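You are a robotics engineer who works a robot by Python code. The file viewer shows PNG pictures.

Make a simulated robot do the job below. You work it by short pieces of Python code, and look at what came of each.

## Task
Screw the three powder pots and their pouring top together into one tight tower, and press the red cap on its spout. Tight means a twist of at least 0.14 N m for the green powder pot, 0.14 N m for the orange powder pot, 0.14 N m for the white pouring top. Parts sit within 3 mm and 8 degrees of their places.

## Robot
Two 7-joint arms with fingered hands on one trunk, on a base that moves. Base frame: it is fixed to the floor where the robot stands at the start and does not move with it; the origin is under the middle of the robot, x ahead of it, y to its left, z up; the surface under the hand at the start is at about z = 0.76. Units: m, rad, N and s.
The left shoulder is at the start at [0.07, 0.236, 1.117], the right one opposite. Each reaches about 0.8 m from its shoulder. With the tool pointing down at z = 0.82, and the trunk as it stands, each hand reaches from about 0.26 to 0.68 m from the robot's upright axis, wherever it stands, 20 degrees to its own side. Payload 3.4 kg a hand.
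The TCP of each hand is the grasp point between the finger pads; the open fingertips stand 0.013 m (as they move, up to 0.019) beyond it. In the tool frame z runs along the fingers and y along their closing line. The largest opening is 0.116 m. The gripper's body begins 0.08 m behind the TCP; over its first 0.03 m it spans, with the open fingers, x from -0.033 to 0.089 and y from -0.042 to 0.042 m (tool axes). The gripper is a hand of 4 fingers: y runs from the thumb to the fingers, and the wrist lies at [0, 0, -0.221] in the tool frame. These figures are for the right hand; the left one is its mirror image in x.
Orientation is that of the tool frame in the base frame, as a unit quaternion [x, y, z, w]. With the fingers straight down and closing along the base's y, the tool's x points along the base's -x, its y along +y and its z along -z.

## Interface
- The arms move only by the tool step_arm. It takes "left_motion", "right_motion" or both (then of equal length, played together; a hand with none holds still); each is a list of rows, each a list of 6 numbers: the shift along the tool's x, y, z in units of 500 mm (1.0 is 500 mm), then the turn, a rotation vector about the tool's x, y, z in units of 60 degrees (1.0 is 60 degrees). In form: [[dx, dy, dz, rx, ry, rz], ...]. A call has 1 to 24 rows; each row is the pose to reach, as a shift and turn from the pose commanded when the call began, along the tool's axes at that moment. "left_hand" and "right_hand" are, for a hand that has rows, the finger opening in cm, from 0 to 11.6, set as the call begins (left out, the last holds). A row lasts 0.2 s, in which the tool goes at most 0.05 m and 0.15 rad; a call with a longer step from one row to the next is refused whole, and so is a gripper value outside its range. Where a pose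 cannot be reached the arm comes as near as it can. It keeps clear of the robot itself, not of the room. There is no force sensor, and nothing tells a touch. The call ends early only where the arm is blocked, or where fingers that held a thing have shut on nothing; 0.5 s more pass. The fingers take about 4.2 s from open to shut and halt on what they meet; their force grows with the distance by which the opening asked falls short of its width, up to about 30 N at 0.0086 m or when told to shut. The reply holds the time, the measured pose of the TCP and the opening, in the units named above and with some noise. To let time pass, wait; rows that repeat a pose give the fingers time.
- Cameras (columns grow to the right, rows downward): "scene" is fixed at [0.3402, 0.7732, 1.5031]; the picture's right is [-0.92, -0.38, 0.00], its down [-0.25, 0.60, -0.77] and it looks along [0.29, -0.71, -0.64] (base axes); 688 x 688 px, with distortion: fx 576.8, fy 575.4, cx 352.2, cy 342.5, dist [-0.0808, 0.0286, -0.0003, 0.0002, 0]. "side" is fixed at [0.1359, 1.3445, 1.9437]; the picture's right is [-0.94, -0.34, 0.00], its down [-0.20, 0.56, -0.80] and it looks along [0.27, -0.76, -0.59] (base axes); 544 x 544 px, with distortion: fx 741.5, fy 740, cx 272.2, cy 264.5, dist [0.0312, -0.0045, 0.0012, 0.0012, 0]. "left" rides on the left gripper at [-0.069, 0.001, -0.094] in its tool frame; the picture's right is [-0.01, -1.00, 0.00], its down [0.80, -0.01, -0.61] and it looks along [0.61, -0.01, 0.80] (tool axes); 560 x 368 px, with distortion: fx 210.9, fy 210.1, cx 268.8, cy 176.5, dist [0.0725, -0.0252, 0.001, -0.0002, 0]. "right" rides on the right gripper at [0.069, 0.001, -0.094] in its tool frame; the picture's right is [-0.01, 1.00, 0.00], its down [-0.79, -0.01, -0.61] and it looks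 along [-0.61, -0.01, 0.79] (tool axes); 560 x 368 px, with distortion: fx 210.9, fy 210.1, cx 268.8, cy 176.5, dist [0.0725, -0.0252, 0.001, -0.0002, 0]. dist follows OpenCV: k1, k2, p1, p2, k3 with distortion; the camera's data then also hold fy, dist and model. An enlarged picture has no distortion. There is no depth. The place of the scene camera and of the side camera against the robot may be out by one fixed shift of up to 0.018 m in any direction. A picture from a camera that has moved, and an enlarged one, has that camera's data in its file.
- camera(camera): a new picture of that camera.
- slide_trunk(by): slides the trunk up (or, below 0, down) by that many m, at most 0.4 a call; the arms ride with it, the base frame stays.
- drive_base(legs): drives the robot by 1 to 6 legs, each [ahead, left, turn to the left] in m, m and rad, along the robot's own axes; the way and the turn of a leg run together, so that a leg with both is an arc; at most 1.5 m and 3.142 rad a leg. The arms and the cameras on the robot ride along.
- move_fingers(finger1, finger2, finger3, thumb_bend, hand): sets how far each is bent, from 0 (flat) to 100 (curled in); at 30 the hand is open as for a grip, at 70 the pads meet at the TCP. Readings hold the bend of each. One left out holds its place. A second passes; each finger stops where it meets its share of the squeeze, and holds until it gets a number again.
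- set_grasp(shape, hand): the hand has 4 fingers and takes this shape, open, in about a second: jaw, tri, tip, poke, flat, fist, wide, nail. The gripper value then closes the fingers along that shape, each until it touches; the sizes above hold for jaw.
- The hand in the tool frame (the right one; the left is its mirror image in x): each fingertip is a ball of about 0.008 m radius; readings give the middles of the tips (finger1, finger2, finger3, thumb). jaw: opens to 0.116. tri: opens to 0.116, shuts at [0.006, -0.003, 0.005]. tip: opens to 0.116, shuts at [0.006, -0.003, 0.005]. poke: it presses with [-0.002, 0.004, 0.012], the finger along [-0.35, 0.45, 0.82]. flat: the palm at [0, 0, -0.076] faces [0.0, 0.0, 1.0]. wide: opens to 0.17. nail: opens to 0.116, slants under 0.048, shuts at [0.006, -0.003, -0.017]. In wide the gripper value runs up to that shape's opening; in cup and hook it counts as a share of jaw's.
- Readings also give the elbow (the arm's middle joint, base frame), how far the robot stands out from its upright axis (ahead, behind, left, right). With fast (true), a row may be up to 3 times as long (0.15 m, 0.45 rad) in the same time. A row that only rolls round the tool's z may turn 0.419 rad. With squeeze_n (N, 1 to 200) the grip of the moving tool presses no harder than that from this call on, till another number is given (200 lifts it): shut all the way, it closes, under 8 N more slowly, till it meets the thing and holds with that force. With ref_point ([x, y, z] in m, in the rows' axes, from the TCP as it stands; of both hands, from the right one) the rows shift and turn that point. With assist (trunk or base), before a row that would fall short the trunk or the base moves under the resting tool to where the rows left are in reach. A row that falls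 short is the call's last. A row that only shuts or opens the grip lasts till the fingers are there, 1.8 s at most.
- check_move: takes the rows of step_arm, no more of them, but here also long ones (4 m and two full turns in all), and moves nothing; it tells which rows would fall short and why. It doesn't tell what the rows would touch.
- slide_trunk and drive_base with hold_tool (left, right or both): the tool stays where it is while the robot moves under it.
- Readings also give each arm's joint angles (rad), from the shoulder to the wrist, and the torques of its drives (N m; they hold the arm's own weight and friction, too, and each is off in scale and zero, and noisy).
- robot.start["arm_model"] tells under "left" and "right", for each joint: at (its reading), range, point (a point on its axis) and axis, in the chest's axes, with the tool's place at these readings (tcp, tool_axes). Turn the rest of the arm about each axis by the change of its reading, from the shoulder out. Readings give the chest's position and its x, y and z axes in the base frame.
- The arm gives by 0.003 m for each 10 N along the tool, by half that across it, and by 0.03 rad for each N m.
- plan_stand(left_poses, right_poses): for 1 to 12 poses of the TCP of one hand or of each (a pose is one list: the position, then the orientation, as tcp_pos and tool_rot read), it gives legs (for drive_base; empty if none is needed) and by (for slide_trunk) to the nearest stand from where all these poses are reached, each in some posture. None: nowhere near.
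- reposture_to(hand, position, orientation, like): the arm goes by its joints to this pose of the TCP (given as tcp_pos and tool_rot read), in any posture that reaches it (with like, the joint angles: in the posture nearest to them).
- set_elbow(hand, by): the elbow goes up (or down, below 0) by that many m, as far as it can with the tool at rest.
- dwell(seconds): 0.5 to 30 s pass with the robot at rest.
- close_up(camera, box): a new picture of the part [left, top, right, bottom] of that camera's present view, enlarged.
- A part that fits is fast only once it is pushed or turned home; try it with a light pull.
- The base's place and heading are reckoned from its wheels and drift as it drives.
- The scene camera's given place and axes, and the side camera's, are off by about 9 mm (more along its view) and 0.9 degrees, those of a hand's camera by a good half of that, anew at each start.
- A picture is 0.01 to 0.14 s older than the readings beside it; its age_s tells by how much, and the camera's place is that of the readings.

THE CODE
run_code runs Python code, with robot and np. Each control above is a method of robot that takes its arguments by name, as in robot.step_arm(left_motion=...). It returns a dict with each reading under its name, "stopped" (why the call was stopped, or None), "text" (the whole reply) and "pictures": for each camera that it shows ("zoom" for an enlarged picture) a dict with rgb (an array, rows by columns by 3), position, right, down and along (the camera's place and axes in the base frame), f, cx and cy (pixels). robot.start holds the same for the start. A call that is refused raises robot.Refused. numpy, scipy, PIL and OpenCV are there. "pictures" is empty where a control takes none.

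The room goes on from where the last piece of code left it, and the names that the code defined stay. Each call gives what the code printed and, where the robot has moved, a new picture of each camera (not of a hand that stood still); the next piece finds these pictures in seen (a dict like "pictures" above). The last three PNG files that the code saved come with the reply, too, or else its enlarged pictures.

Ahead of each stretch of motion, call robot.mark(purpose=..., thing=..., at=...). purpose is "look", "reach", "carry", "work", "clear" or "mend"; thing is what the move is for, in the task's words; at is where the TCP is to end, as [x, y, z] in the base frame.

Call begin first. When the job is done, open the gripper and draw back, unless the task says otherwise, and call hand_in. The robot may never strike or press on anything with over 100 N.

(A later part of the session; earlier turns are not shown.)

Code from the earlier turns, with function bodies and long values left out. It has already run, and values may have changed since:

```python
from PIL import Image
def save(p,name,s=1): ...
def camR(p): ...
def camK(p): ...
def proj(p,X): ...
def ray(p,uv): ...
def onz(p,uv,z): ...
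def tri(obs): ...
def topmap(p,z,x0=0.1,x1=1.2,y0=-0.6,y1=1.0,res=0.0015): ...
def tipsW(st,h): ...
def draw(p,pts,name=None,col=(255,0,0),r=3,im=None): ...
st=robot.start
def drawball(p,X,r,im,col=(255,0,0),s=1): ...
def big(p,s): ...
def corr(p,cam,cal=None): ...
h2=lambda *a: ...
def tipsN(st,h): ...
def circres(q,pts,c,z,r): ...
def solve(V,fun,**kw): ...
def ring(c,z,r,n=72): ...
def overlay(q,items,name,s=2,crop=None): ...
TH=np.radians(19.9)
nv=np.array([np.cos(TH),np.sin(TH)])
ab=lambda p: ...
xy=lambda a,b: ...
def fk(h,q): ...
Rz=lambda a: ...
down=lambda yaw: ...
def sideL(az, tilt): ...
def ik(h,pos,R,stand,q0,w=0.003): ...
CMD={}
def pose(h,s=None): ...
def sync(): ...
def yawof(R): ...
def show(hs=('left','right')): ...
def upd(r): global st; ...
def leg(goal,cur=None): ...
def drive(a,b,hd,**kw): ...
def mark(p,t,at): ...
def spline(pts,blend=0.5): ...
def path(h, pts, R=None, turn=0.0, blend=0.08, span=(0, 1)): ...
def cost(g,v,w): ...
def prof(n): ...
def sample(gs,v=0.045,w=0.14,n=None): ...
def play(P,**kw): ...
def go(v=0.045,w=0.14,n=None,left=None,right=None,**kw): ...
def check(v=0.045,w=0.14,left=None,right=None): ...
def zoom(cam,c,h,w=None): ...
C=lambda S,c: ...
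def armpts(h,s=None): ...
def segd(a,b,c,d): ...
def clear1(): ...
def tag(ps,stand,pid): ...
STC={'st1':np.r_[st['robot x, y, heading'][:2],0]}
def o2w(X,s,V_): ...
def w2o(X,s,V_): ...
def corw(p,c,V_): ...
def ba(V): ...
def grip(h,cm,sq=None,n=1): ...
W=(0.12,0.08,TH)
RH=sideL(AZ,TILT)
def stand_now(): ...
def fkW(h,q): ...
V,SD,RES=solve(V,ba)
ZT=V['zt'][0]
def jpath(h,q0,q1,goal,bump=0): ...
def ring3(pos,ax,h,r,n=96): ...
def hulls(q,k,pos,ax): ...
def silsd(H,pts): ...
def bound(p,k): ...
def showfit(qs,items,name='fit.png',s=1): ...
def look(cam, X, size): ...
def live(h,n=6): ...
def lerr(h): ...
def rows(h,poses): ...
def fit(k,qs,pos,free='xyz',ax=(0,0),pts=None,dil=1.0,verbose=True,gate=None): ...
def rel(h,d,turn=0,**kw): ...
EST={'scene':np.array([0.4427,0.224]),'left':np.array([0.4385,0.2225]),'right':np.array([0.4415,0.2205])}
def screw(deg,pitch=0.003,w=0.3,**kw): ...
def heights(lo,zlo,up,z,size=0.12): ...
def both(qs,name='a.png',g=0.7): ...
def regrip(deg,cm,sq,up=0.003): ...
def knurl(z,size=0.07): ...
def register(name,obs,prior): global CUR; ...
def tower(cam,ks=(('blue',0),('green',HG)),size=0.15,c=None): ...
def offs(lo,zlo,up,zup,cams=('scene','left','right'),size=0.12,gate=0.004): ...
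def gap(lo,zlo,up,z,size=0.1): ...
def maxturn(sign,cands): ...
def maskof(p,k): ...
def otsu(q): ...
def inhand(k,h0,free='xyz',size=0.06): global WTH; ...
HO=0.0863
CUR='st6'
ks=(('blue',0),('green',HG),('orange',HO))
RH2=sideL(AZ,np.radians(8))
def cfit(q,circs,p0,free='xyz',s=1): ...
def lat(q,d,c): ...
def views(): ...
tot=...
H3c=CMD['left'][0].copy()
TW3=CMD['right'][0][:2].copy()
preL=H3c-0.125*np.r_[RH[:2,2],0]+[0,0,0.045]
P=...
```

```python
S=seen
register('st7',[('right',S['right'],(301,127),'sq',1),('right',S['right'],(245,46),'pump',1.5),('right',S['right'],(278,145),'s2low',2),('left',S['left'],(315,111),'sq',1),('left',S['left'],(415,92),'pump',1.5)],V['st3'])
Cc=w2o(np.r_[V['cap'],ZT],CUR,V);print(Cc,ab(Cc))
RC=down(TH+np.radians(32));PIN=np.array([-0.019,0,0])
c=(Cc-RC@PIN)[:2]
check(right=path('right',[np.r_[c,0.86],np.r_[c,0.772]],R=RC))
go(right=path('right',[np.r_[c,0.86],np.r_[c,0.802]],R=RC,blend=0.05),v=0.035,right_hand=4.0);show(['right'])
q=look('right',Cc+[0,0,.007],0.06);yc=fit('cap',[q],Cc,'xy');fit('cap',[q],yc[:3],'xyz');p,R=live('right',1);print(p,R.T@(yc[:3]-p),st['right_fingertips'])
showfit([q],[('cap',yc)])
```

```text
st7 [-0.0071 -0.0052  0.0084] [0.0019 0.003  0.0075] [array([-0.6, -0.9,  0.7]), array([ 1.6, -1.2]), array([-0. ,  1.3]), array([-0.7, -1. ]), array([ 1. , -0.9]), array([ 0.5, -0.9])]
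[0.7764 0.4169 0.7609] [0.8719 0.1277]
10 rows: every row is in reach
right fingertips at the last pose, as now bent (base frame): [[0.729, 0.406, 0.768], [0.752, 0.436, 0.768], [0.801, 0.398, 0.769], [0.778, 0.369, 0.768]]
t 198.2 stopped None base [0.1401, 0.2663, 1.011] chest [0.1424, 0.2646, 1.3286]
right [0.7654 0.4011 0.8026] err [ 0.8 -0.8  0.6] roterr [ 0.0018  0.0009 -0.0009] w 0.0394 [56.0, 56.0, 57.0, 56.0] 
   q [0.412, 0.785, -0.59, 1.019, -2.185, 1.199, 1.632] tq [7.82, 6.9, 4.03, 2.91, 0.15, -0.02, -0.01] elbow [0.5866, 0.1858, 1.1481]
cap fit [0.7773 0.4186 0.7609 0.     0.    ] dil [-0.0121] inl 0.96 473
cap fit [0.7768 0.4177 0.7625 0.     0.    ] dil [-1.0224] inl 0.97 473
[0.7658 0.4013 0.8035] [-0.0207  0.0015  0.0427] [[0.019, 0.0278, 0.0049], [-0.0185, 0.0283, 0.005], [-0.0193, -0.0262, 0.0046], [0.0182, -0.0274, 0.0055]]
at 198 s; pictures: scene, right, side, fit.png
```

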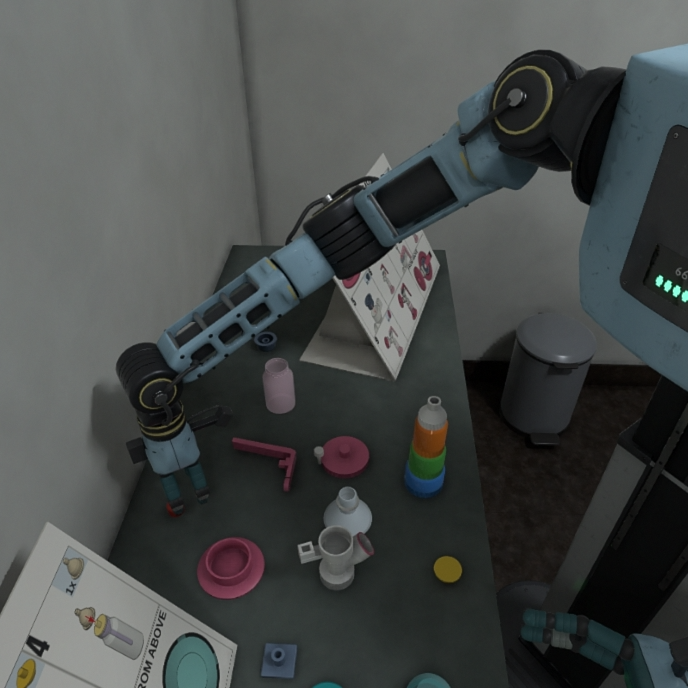

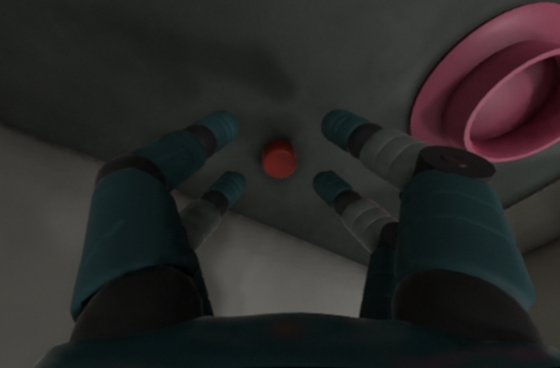

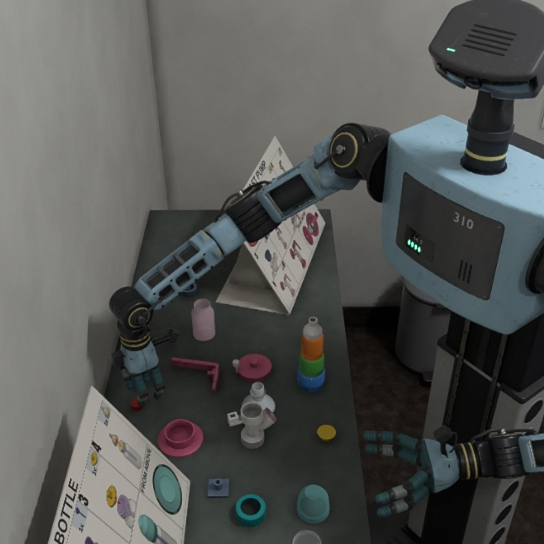

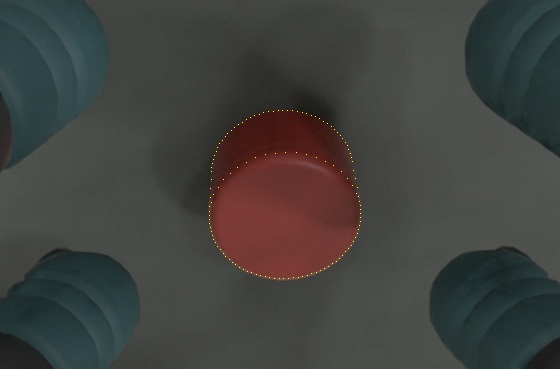

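```python
p=CMD['right'][0]+RC@np.array([-0.0014,0.0008,0])
go(right=path('right',[p-[0,0,0.01],p-[0,0,0.0293]]),v=0.012,right_hand=3.4);show(['right'])
def capin(size=0.05,free='xyz'):
    p,R=live('right',1);X=p+R@np.array([-0.019,0.0005,0.0125]);q=look('right',X+[0,0,0.007],size);y=fit('cap',[q],X,free,gate=0.003);d=R.T@(y[:3]-p);print(' in hand',d,R.T@np.array([y[3],y[4],1]));return q,y,d
q,y,d=capin();q,y,d=capin(free='xy')
assert abs(d[0]+0.019)<0.0016 and abs(d[1])<0.003
grip('right',1.0,20);show(['right']);print(st['right_fingertips'])
q,y,d=capin()
a=look('scene',Cc+[0,0,.01],0.06);both([a,q])
```

```text
t 199.6 stopped None base [0.1401, 0.2663, 1.011] chest [0.1424, 0.2649, 1.3286]
right [0.7649 0.4028 0.7735] err [ 0.  -0.7  0.8] roterr [ 0.      0.0045 -0.0009] w 0.0338 [58.0, 58.0, 59.0, 59.0] 
   q [0.459, 0.702, -0.614, 0.85, -2.203, 1.124, 1.562] tq [8.05, 5.91, 2.92, 2.2, 0.11, -0.08, 0.01] elbow [0.5801, 0.2082, 1.1433]
cap fit [0.7787 0.4183 0.7616 0.     0.    ] dil [-0.9824] inl 0.79 574
 in hand [-0.0184  0.0006  0.0127] [-0.0002  0.0007 -1.    ]
cap fit [0.7786 0.4181 0.7619 0.     0.    ] dil [-1.2611] inl 0.78 586
 in hand [-0.0182  0.0006  0.0125] [-0.0002  0.0007 -1.    ]
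t 206.0 stopped None base [0.1401, 0.2663, 1.011] chest [0.1424, 0.2647, 1.3286]
right [0.765  0.4027 0.7736] err [ 0.1 -0.8  0.9] roterr [ 0.0018  0.0009 -0.0009] w 0.0191 [73.0, 65.0, 65.0, 66.0] 
   q [0.459, 0.703, -0.614, 0.852, -2.203, 1.124, 1.564] tq [8.54, 5.8, 3.51, 2.49, 0.13, -0.04, -0.05] elbow [0.5801, 0.2082, 1.1433]
[[0.0194, 0.004, -0.0024], [-0.0194, 0.0169, 0.003], [-0.0191, -0.0159, 0.0044], [0.019, -0.0089, -0.0004]]
cap fit [0.7841 0.4248 0.7599 0.     0.    ] dil [-0.3811] inl 0.36 286
 in hand [-0.0268  0.0006  0.0145] [-0.0008  0.0001 -1.    ]
at 207 s; pictures: scene, right, side, a.png
```

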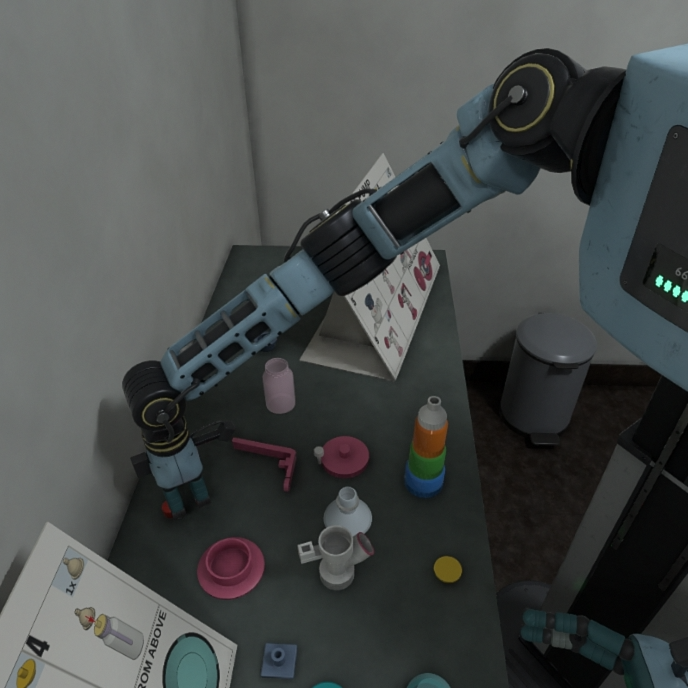

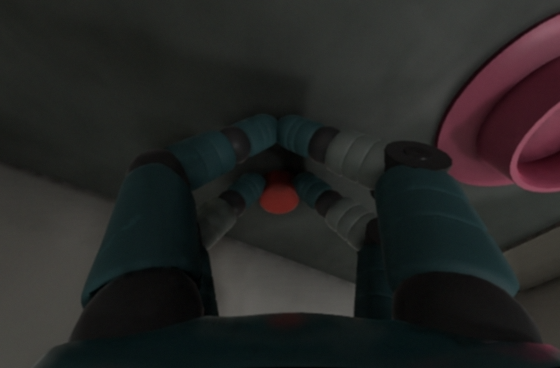

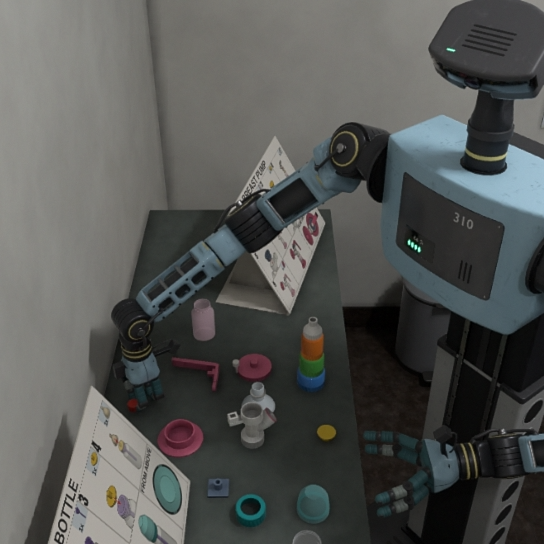

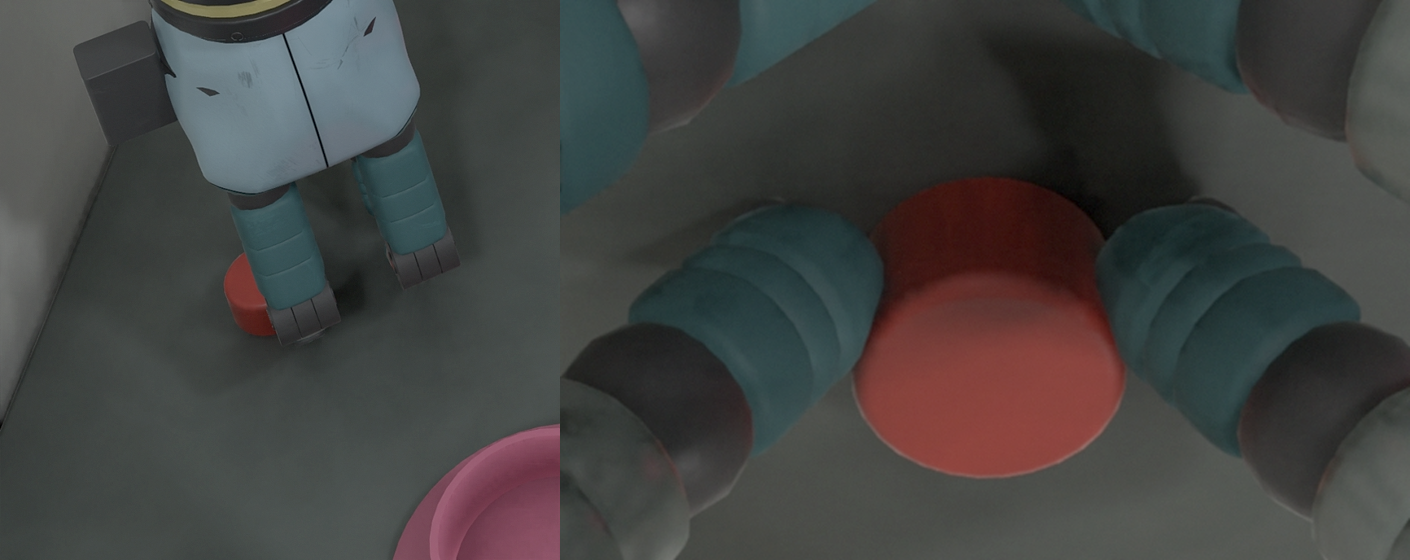

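```python
mark('mend','red cap',CMD['right'][0])
grip('right',3.2,2.5);show(['right']);print(st['right_fingertips'])
def capin(size=0.05,free='xyz',x0=-0.019,gate=0.004):
    p,R=live('right',1);X=p+R@np.array([x0,0.0005,0.0127]);q=look('right',X+[0,0,0.007],size);y=fit('cap',[q],X,free,gate=gate);d=R.T@(y[:3]-p);print(' in hand',d,R.T@np.array([y[3],y[4],1]));return q,y,d
q,y,d=capin(x0=-0.025);q,y,d=capin(free='xy',x0=-0.025)
p,R=live('right',1);im=np.clip(255*(big(q,2)/255.)**0.6,0,255).astype('uint8')
w2=st['right_gripper_width']/2+0.008
for s_ in(1,-1): drawball(q,p+R@np.array([-0.019,s_*w2,0.005]),0.0075,im,s=2)
Image.fromarray(im).save('a.png')
```

```text
t 207.8 stopped None base [0.1401, 0.2663, 1.011] chest [0.1423, 0.2647, 1.3286]
right [0.7649 0.4028 0.7737] err [ 0.  -0.7  1. ] roterr [ 0.0018  0.0009 -0.0009] w 0.0329 [58.0, 59.0, 59.0, 59.0] 
   q [0.459, 0.703, -0.614, 0.852, -2.203, 1.124, 1.564] tq [8.63, 6.09, 3.41, 2.54, 0.12, -0.08, -0.03] elbow [0.5801, 0.2082, 1.1433]
[[0.0187, 0.0249, 0.0034], [-0.0185, 0.025, 0.0056], [-0.0192, -0.0241, 0.0043], [0.018, -0.0254, 0.0045]]
cap fit [0.7829 0.4228 0.7616 0.     0.    ] dil [-0.7763] inl 0.78 584
 in hand [-0.0245  0.0003  0.0129] [-0.0009  0.0001 -1.    ]
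cap fit [0.7828 0.4227 0.7618 0.     0.    ] dil [-1.0414] inl 0.77 582
 in hand [-0.0243  0.0003  0.0127] [-0.0009  0.0001 -1.    ]
at 208 s; pictures: scene, right, side, a.png
```

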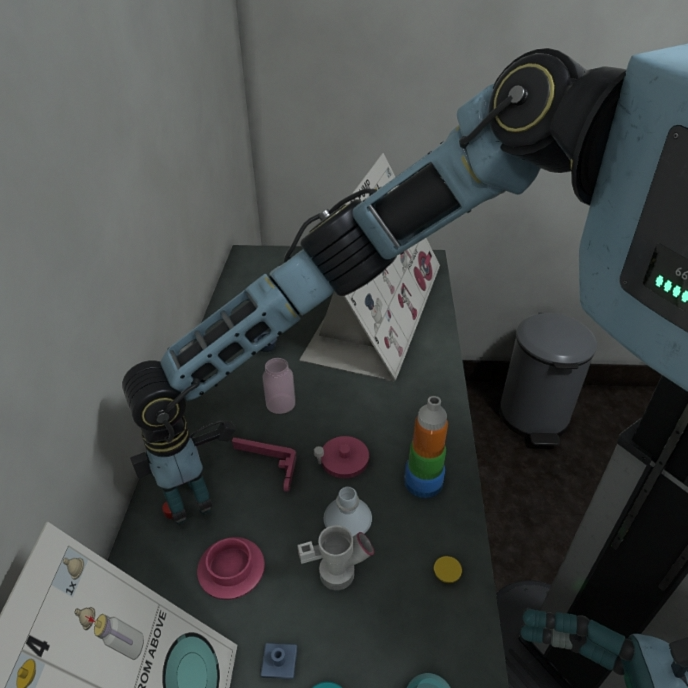

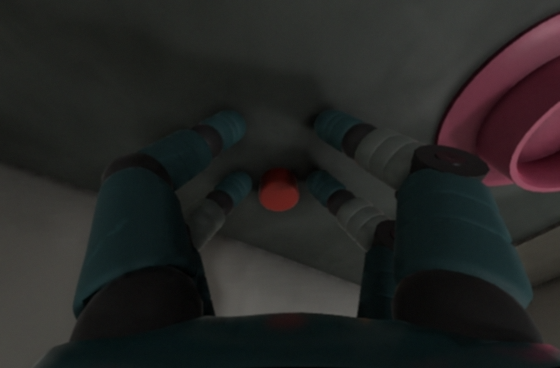

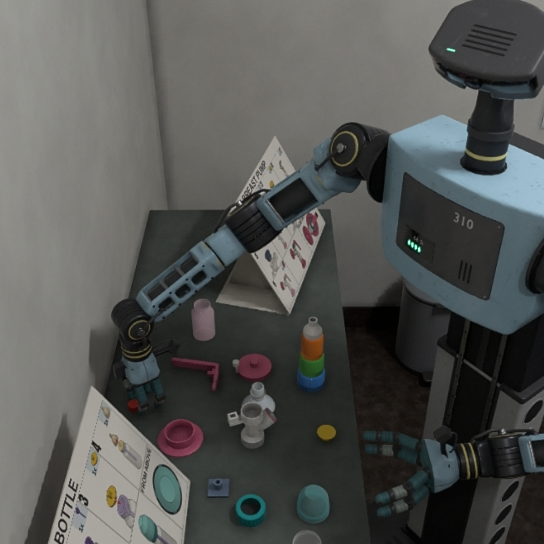

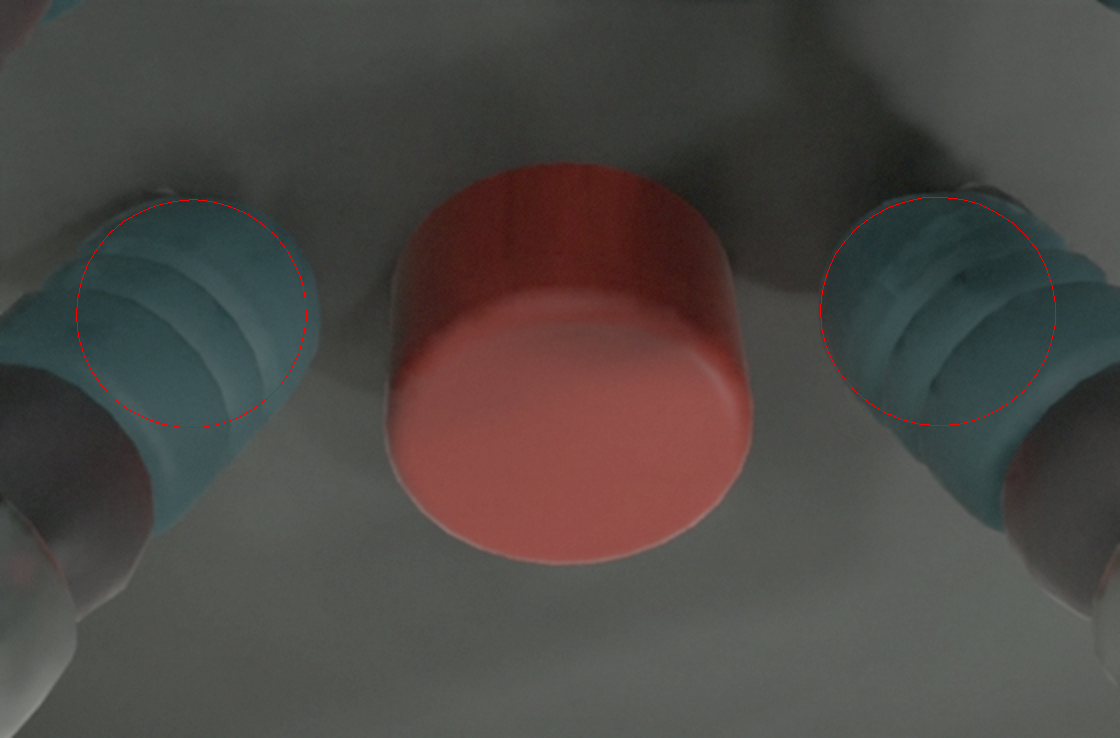

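```python
rel('right',RC@np.array([-0.0064,0,0]),n=2)
q,y,d=capin()
assert abs(d[0]+0.0182)<0.0012
grip('right',2.0,3);show(['right']);print(st['right_fingertips'])
q,y,d=capin()
showfit([q],[('cap',y)])
```

```text
cap fit [0.7821 0.4223 0.7619 0.     0.    ] dil [-0.8777] inl 0.74 571
 in hand [-0.0187 -0.0002  0.0133] [-0.0007  0.0005 -1.    ]
t 209.8 stopped None base [0.1401, 0.2663, 1.011] chest [0.1423, 0.2647, 1.3286]
right [0.7685 0.4076 0.775 ] err [-0.3 -0.9  2.3] roterr [ 0.0018  0.0009 -0.0009] w 0.0196 [63.0, 62.0, 62.0, 63.0] 
   q [0.49, 0.682, -0.62, 0.805, -2.206, 1.124, 1.545] tq [9.15, 4.94, 3.02, 2.05, 0.07, -0.04, -0.09] elbow [0.5803, 0.2187, 1.1449]
[[0.0191, 0.0177, 0.005], [-0.0195, 0.0189, 0.0049], [-0.0188, -0.0189, 0.0053], [0.0187, -0.0182, 0.0048]]
cap fit [0.7819 0.4224 0.7617 0.     0.    ] dil [-0.5706] inl 0.65 574
 in hand [-0.0185  0.0005  0.0139] [-0.0015 -0.0006 -1.    ]
at 210 s; pictures: scene, right, side, fit.png
```

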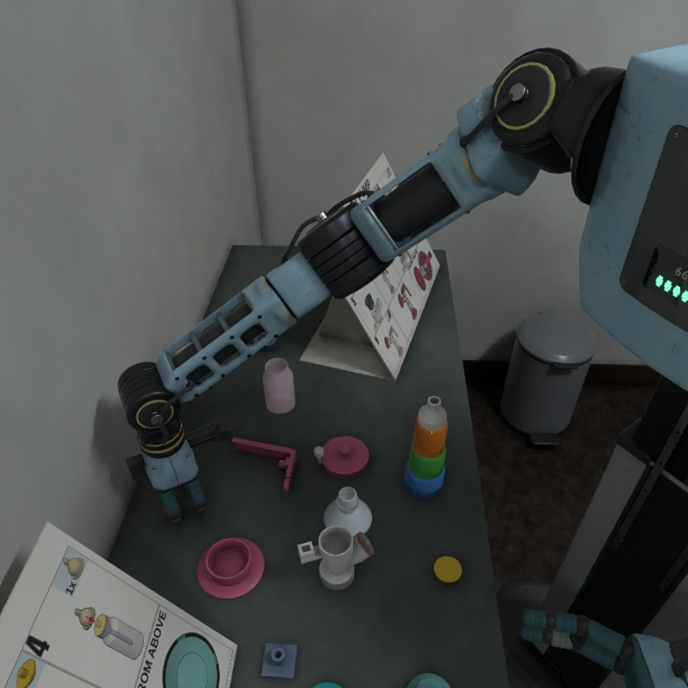

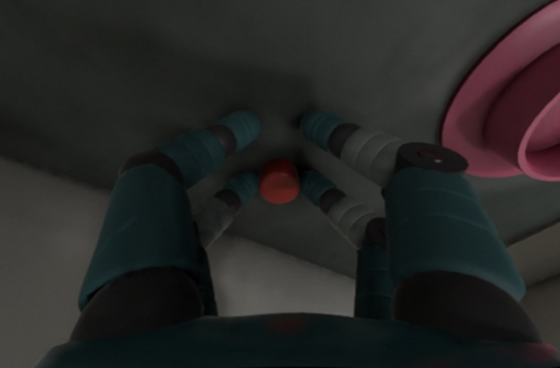

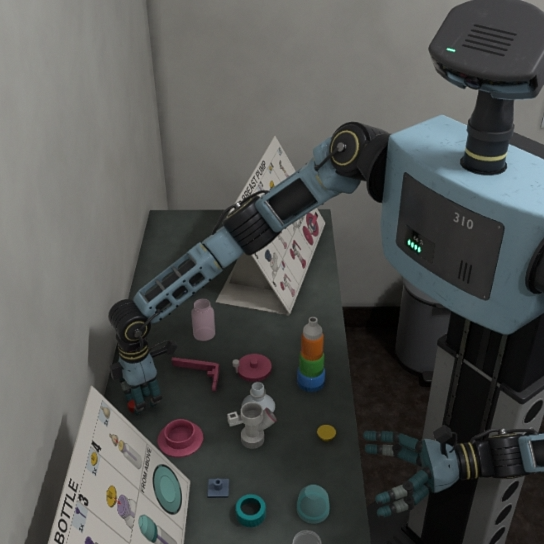

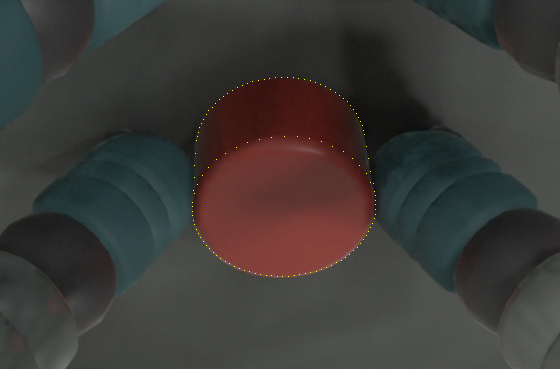

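```python
mark('carry','red cap',np.r_[TW3,0.95])
rel('right',np.r_[-0.008*nv,0.02],n=4);show(['right']);print(st['right_fingertips'])
q,y,d=capin();q,y,d=capin(free='xyzuv')
showfit([q],[('cap',y)])
```

```text
t 211.2 stopped None base [0.1401, 0.2663, 1.011] chest [0.1424, 0.2647, 1.3286]
right [0.7606 0.4058 0.7947] err [-0.7 -0.   2. ] roterr [ 0.0018  0.0009 -0.0009] w 0.0196 [63.0, 62.0, 63.0, 63.0] 
   q [0.428, 0.757, -0.607, 0.981, -2.196, 1.178, 1.63] tq [9.09, 5.62, 3.95, 2.2, 0.15, -0.02, -0.11] elbow [0.5818, 0.1931, 1.148]
[[0.0191, 0.0177, 0.005], [-0.0195, 0.0189, 0.0049], [-0.0188, -0.0189, 0.0053], [0.0187, -0.0182, 0.0048]]
cap fit [0.7744 0.4215 0.7802 0.     0.    ] dil [-0.6771] inl 0.67 565
 in hand [-0.0187  0.0005  0.0139] [-0.0009 -0.     -1.    ]
cap fit [ 0.7748  0.422   0.7801 -0.0615 -0.0745] dil [-0.752] inl 0.75 566
 in hand [-0.0193  0.0005  0.014 ] [ 0.0957  0.0024 -1.0001]
at 211 s; pictures: scene, right, side, fit.png
```

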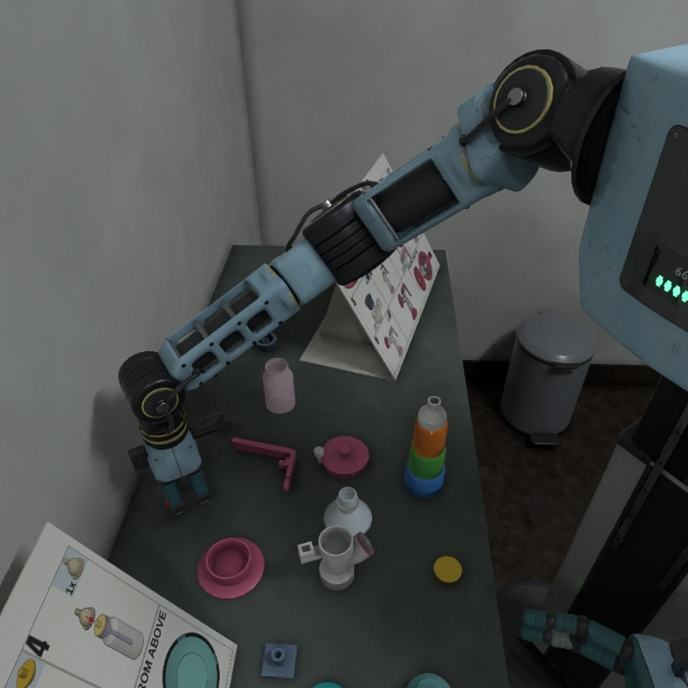

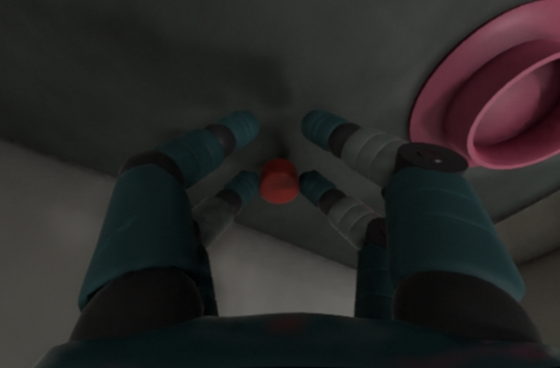

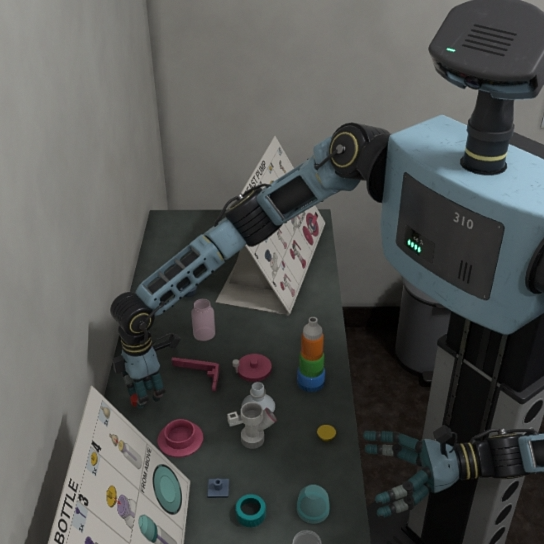

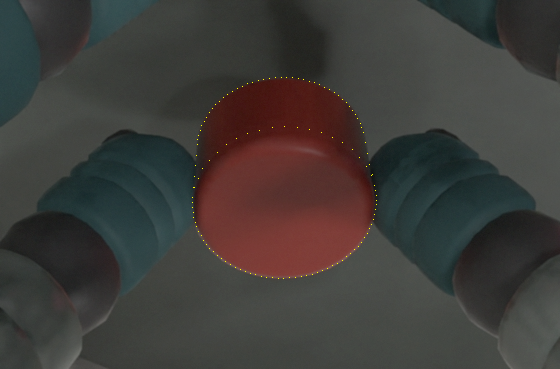

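```python
gr=path('right',[np.r_[xy(0.82,0.13),0.88],np.r_[xy(0.63,0.24),0.985]],turn=np.radians(70),span=(0.1,1))
go(right=gr);show(['right'])
q,y,d=capin()
assert not st['stopped'] and abs(d[0]+0.019)<0.002
drive(*W);show()
q2,y,d=capin()
STC['st8']=np.r_[st['robot x, y, heading'][:2],0];V['st8']=V['st6'].copy();CUR='st8'
q,r=tower('scene',ks,0.22);TS=np.mean([x[:2] for x in r],0);qq=q
q,r=tower('left',ks,0.22,c=np.array([0.448,0.225]));TL_=np.mean([x[:2] for x in r],0);print(TL_)
showfit([qq,q2],[],'a.png')
```

```text
t 214.2 stopped None base [0.1401, 0.2663, 1.011] chest [0.1424, 0.2644, 1.3276]
right [0.5104 0.4393 0.9867] err [-0.3 -0.8  1.7] roterr [0.0027 0.0008 0.0008] w 0.0196 [63.0, 63.0, 63.0, 63.0] 
   q [0.389, 0.979, -0.731, 2.253, -2.155, 1.716, 1.41] tq [5.91, 3.4, 5.19, 2.37, 0.18, -0.1, -0.03] elbow [0.6028, 0.1511, 1.1806]
cap fit [0.502  0.4552 0.9741 0.     0.    ] dil [-0.7996] inl 0.69 570
 in hand [-0.0191  0.0005  0.0139] [-0.0006  0.0012 -1.    ]
leg [-0.13931227795036197, -0.08420099851388971, -0.6636794788531284]
t 216.9 stopped None base [0.0849, 0.1127, 0.345] chest [0.0859, 0.1111, 1.3283]
left [0.3217 0.2541 0.901 ] err [0. 0. 0.] roterr [0. 0. 0.] w 0.1157 [30.0, 30.0, 30.0, 30.0] 
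   q [-0.517, 0.667, -0.864, 1.813, -2.321, -0.597, -2.265] tq [-0.72, 1.38, 0.43, 5.56, -0.39, -0.69, 0.14] elbow [-0.0715, 0.47, 1.1183]
right [0.4846 0.0233 0.9876] err [0. 0. 0.] roterr [0. 0. 0.] w 0.0196 [63.0, 63.0, 63.0, 63.0] 
   q [0.389, 0.979, -0.731, 2.251, -2.154, 1.717, 1.412] tq [6.06, 3.41, 4.7, 2.61, 0.14, -0.06, -0.04] elbow [0.3834, -0.2624, 1.1791]
cap fit [0.4879 0.0426 0.9744 0.     0.    ] dil [-1.1031] inl 0.73 564
 in hand [-0.0189  0.0001  0.0139] [-0.0014  0.0014 -1.    ]
blue fit [0.4467 0.2222 0.7609 0.     0.    ] dil [-0.6762] inl 0.81 492
green fit [0.4469 0.2217 0.8013 0.     0.    ] dil [-0.4206] inl 0.77 487
orange fit [0.4468 0.2217 0.8472 0.     0.    ] dil [0.4963] inl 0.81 102
blue fit [0.4484 0.2236 0.7609 0.     0.    ] dil [0.1425] inl 0.86 215
green fit [0.4506 0.2229 0.8013 0.     0.    ] dil [0.0867] inl 0.82 222
orange fit [0.4495 0.2235 0.8472 0.     0.    ] dil [0.0238] inl 0.9 290
[0.4495 0.2233]
at 217 s; pictures: scene, right, left, side, a.png
```

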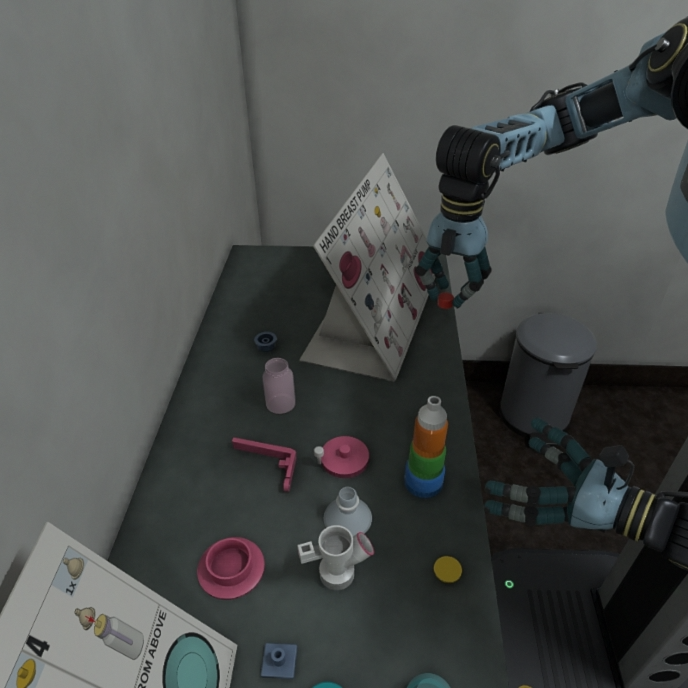

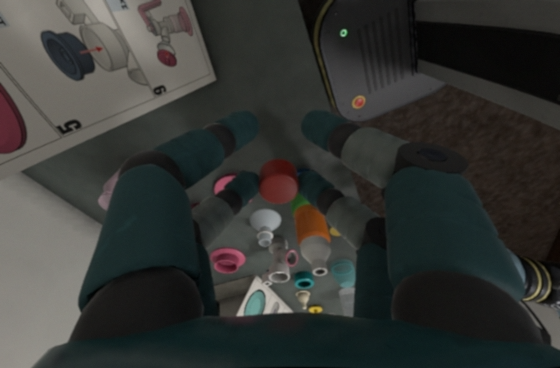

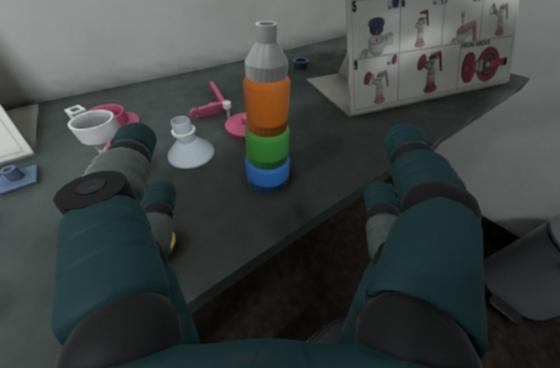

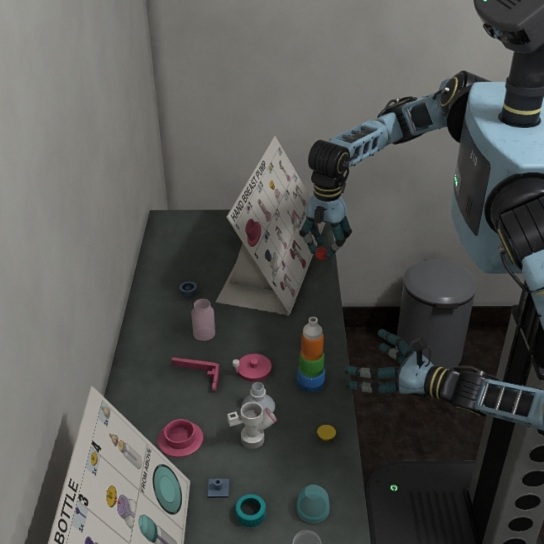

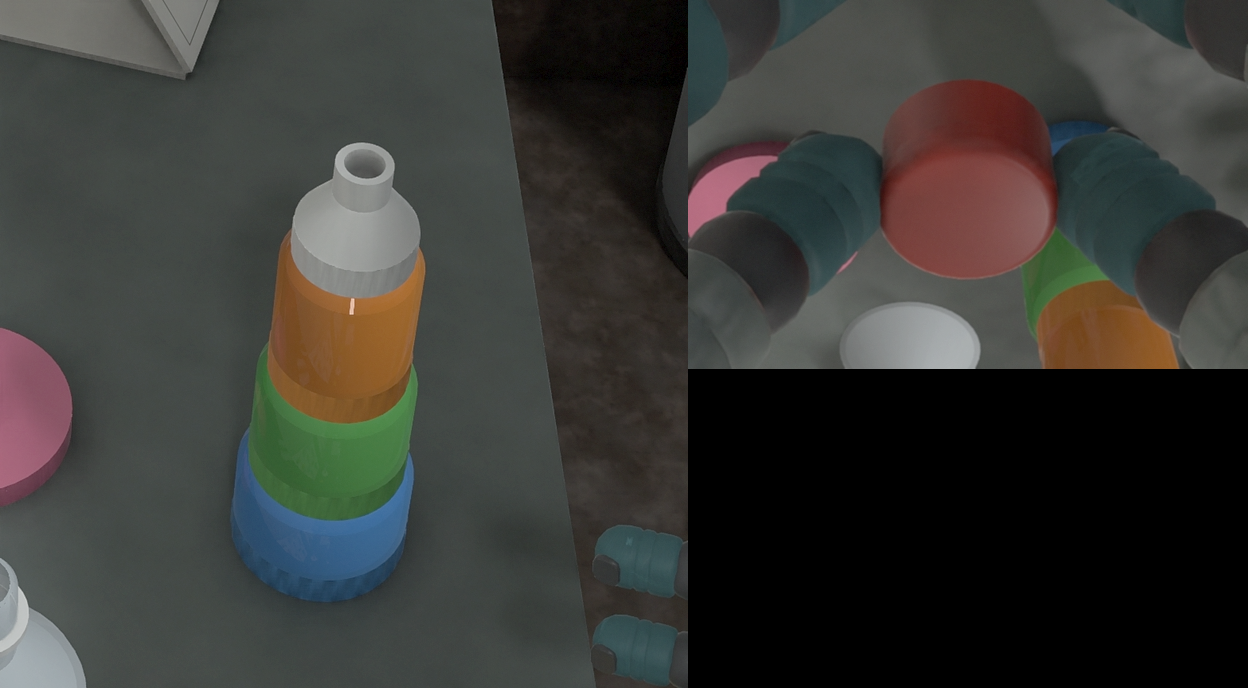

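```python
HW=HO+0.0566;ZS=ZT+HW+0.0383
H4=np.r_[0.448,0.223,ZT+0.129]-RH2@np.array([0,0,0.0045])
RC2=down(TH+np.radians(112));c=(np.r_[0.4505,0.222,0]-RC2@PIN)[:2]
gl=path('left',[H4-0.05*RH2[:,2],H4],R=RH2)
gr=path('right',[np.r_[c,0.985],np.r_[c,0.968]],R=RC2,blend=0.017)
check(left=gl,right=gr,v=0.025)
go(left=gl,right=gr,v=0.025);show()
EST.update(scene=TS,left=np.array([0.448,0.223]),right=np.array([0.4505,0.222]))
q,r=tower('left',ks[1:],0.15);tw=tipsW(st,'left');print((tw[0]+tw[3])/2,(tw[1]+tw[2])/2)
p,R=live('left',1);print([R.T@(np.r_[x[:2],p[2]]-p) for x in r]);showfit([q],[])
```

```text
10 rows: every row is in reach
left fingertips at the last pose, as now bent (base frame): [[0.468, 0.286, 0.907], [0.463, 0.287, 0.869], [0.428, 0.16, 0.869], [0.434, 0.159, 0.907]]
right fingertips at the last pose, as now bent (base frame): [[0.463, 0.183, 0.962], [0.437, 0.211, 0.962], [0.464, 0.235, 0.962], [0.489, 0.207, 0.962]]
t 219.3 stopped None base [0.0849, 0.1127, 0.345] chest [0.0866, 0.1121, 1.3279]
left [0.4438 0.2258 0.8896] err [ 0.1  1.6 -0.9] roterr [ 0.0029  0.0028 -0.0054] w 0.1157 [30.0, 30.0, 30.0, 30.0] 
   q [-0.246, 0.374, -0.85, 1.599, -2.276, -0.38, -2.307] tq [2.57, -1.42, 1.05, 6.14, -0.26, -0.61, 0.22] elbow [0.0022, 0.4154, 1.0701]
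right [0.4626 0.2089 0.9672] err [-0.6  1.  -0.8] roterr [-0.0024 -0.0055  0.0008] w 0.0196 [63.0, 63.0, 63.0, 63.0] 
   q [0.843, 0.394, -1.237, 1.82, -2.224, 1.726, 0.871] tq [9.17, -1.62, 4.85, 3.12, 0.03, -0.15, -0.02] elbow [0.4486, -0.0949, 1.1601]
green fit [0.4494 0.2234 0.8013 0.     0.    ] dil [-0.618] inl 0.62 315
orange fit [0.4487 0.2233 0.8472 0.     0.    ] dil [0.1169] inl 0.77 402
[0.4509 0.2236 0.9075] [0.4461 0.2253 0.8703]
[array([-0.0011, -0.0001,  0.0077]), array([-0.001 , -0.0004,  0.007 ])]
at 219 s; pictures: scene, right, left, side, fit.png
```

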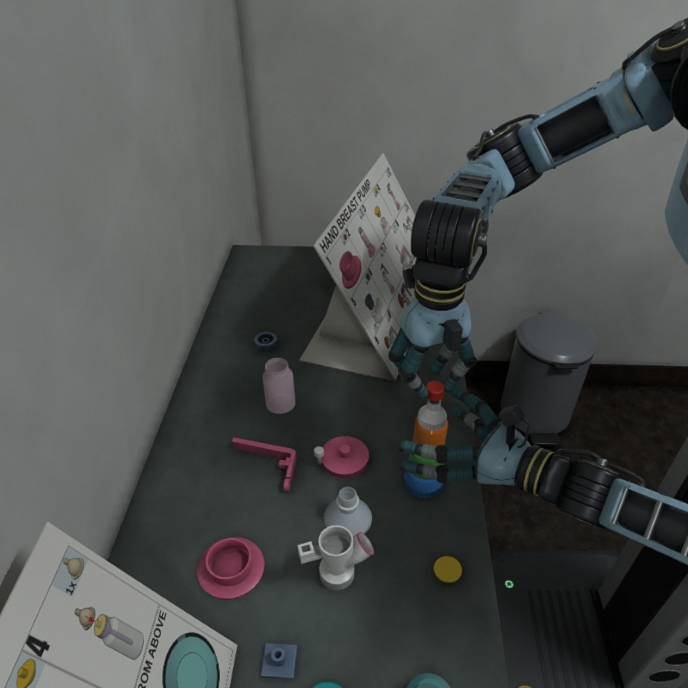

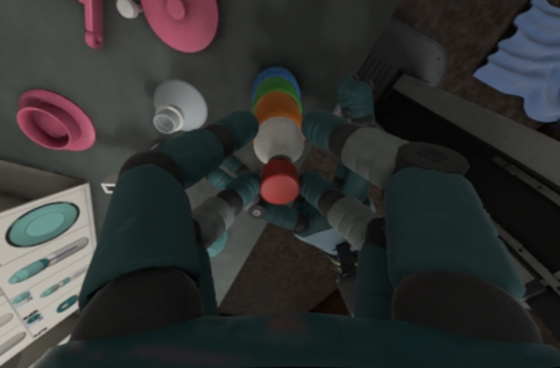

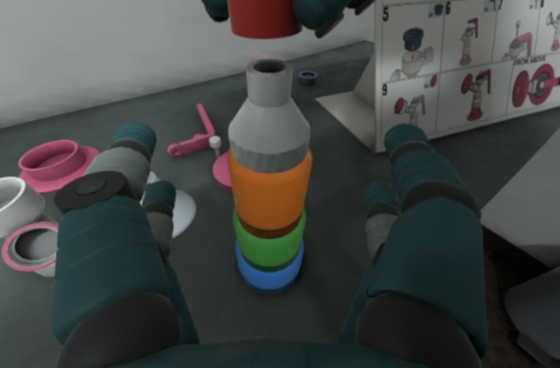

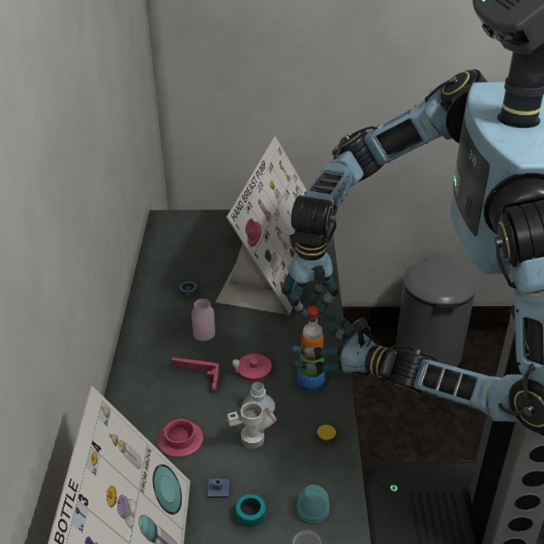

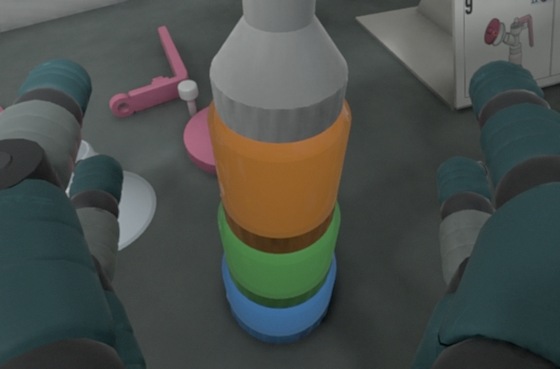

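```python
play({'left':[(CMD['left'][0]+0.0012*np.r_[RH2[:2,2],0],CMD['left'][1])]},left_hand=0,squeeze_n=10);show();print(st['left_fingertips'])
def cviews():
    a=dict(look('scene',np.r_[EST['scene'],ZS],0.08));a['rgb']=a['rgb'][220:470,220:470];a['cx']-=220;a['cy']-=220
    return [a,look('left',np.r_[EST['left'],ZS],0.05),look('right',np.r_[EST['right'],ZS],0.06)]
qs=cviews()
for q,c in zip(qs,('scene','left','right')): y=fit('cap',[q],np.r_[EST[c],0.9535],'xyz' if c=='right' else 'xy')
showfit(qs[:1],[],'a.png',3);showfit(qs[1:2],[],'b.png',2);showfit(qs[2:],[],'c.png',2)
```

```text
t 220.0 stopped None base [0.0849, 0.1127, 0.345] chest [0.0865, 0.1121, 1.3279]
left [0.4435 0.2236 0.8877] err [-1.3 -0.3 -2.8] roterr [ 0.0033  0.0056 -0.0053] w 0.1001 [35.0, 35.0, 36.0, 36.0] 
   q [-0.243, 0.37, -0.85, 1.593, -2.276, -0.379, -2.307] tq [1.5, -0.89, 0.81, 6.38, -0.36, -0.66, 0.18] elbow [0.0022, 0.4211, 1.0681]
right [0.4626 0.2087 0.9672] err [-0.6  0.8 -0.8] roterr [-0.0006 -0.0063 -0.001 ] w 0.0192 [63.0, 63.0, 63.0, 63.0] 
   q [0.841, 0.396, -1.237, 1.824, -2.224, 1.726, 0.873] tq [9.57, -1.8, 5.28, 3.21, 0.09, -0.03, -0.01] elbow [0.4486, -0.0949, 1.1601]
[[-0.019, 0.0583, 0.0054], [0.0192, 0.0578, 0.0047], [0.0187, -0.058, 0.0047], [-0.0185, -0.0571, 0.0049]]
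cap fit [0.4478 0.2237 0.9535 0.     0.    ] dil [-0.0161] inl 0.8 350
cap fit [0.4279 0.2304 0.9535 0.     0.    ] dil [-44.743] inl 0.59 361
cap fit [0.4547 0.2234 0.9553 0.     0.    ] dil [-0.9248] inl 0.7 541
at 221 s; pictures: scene, left, side, a.png, b.png, c.png
```

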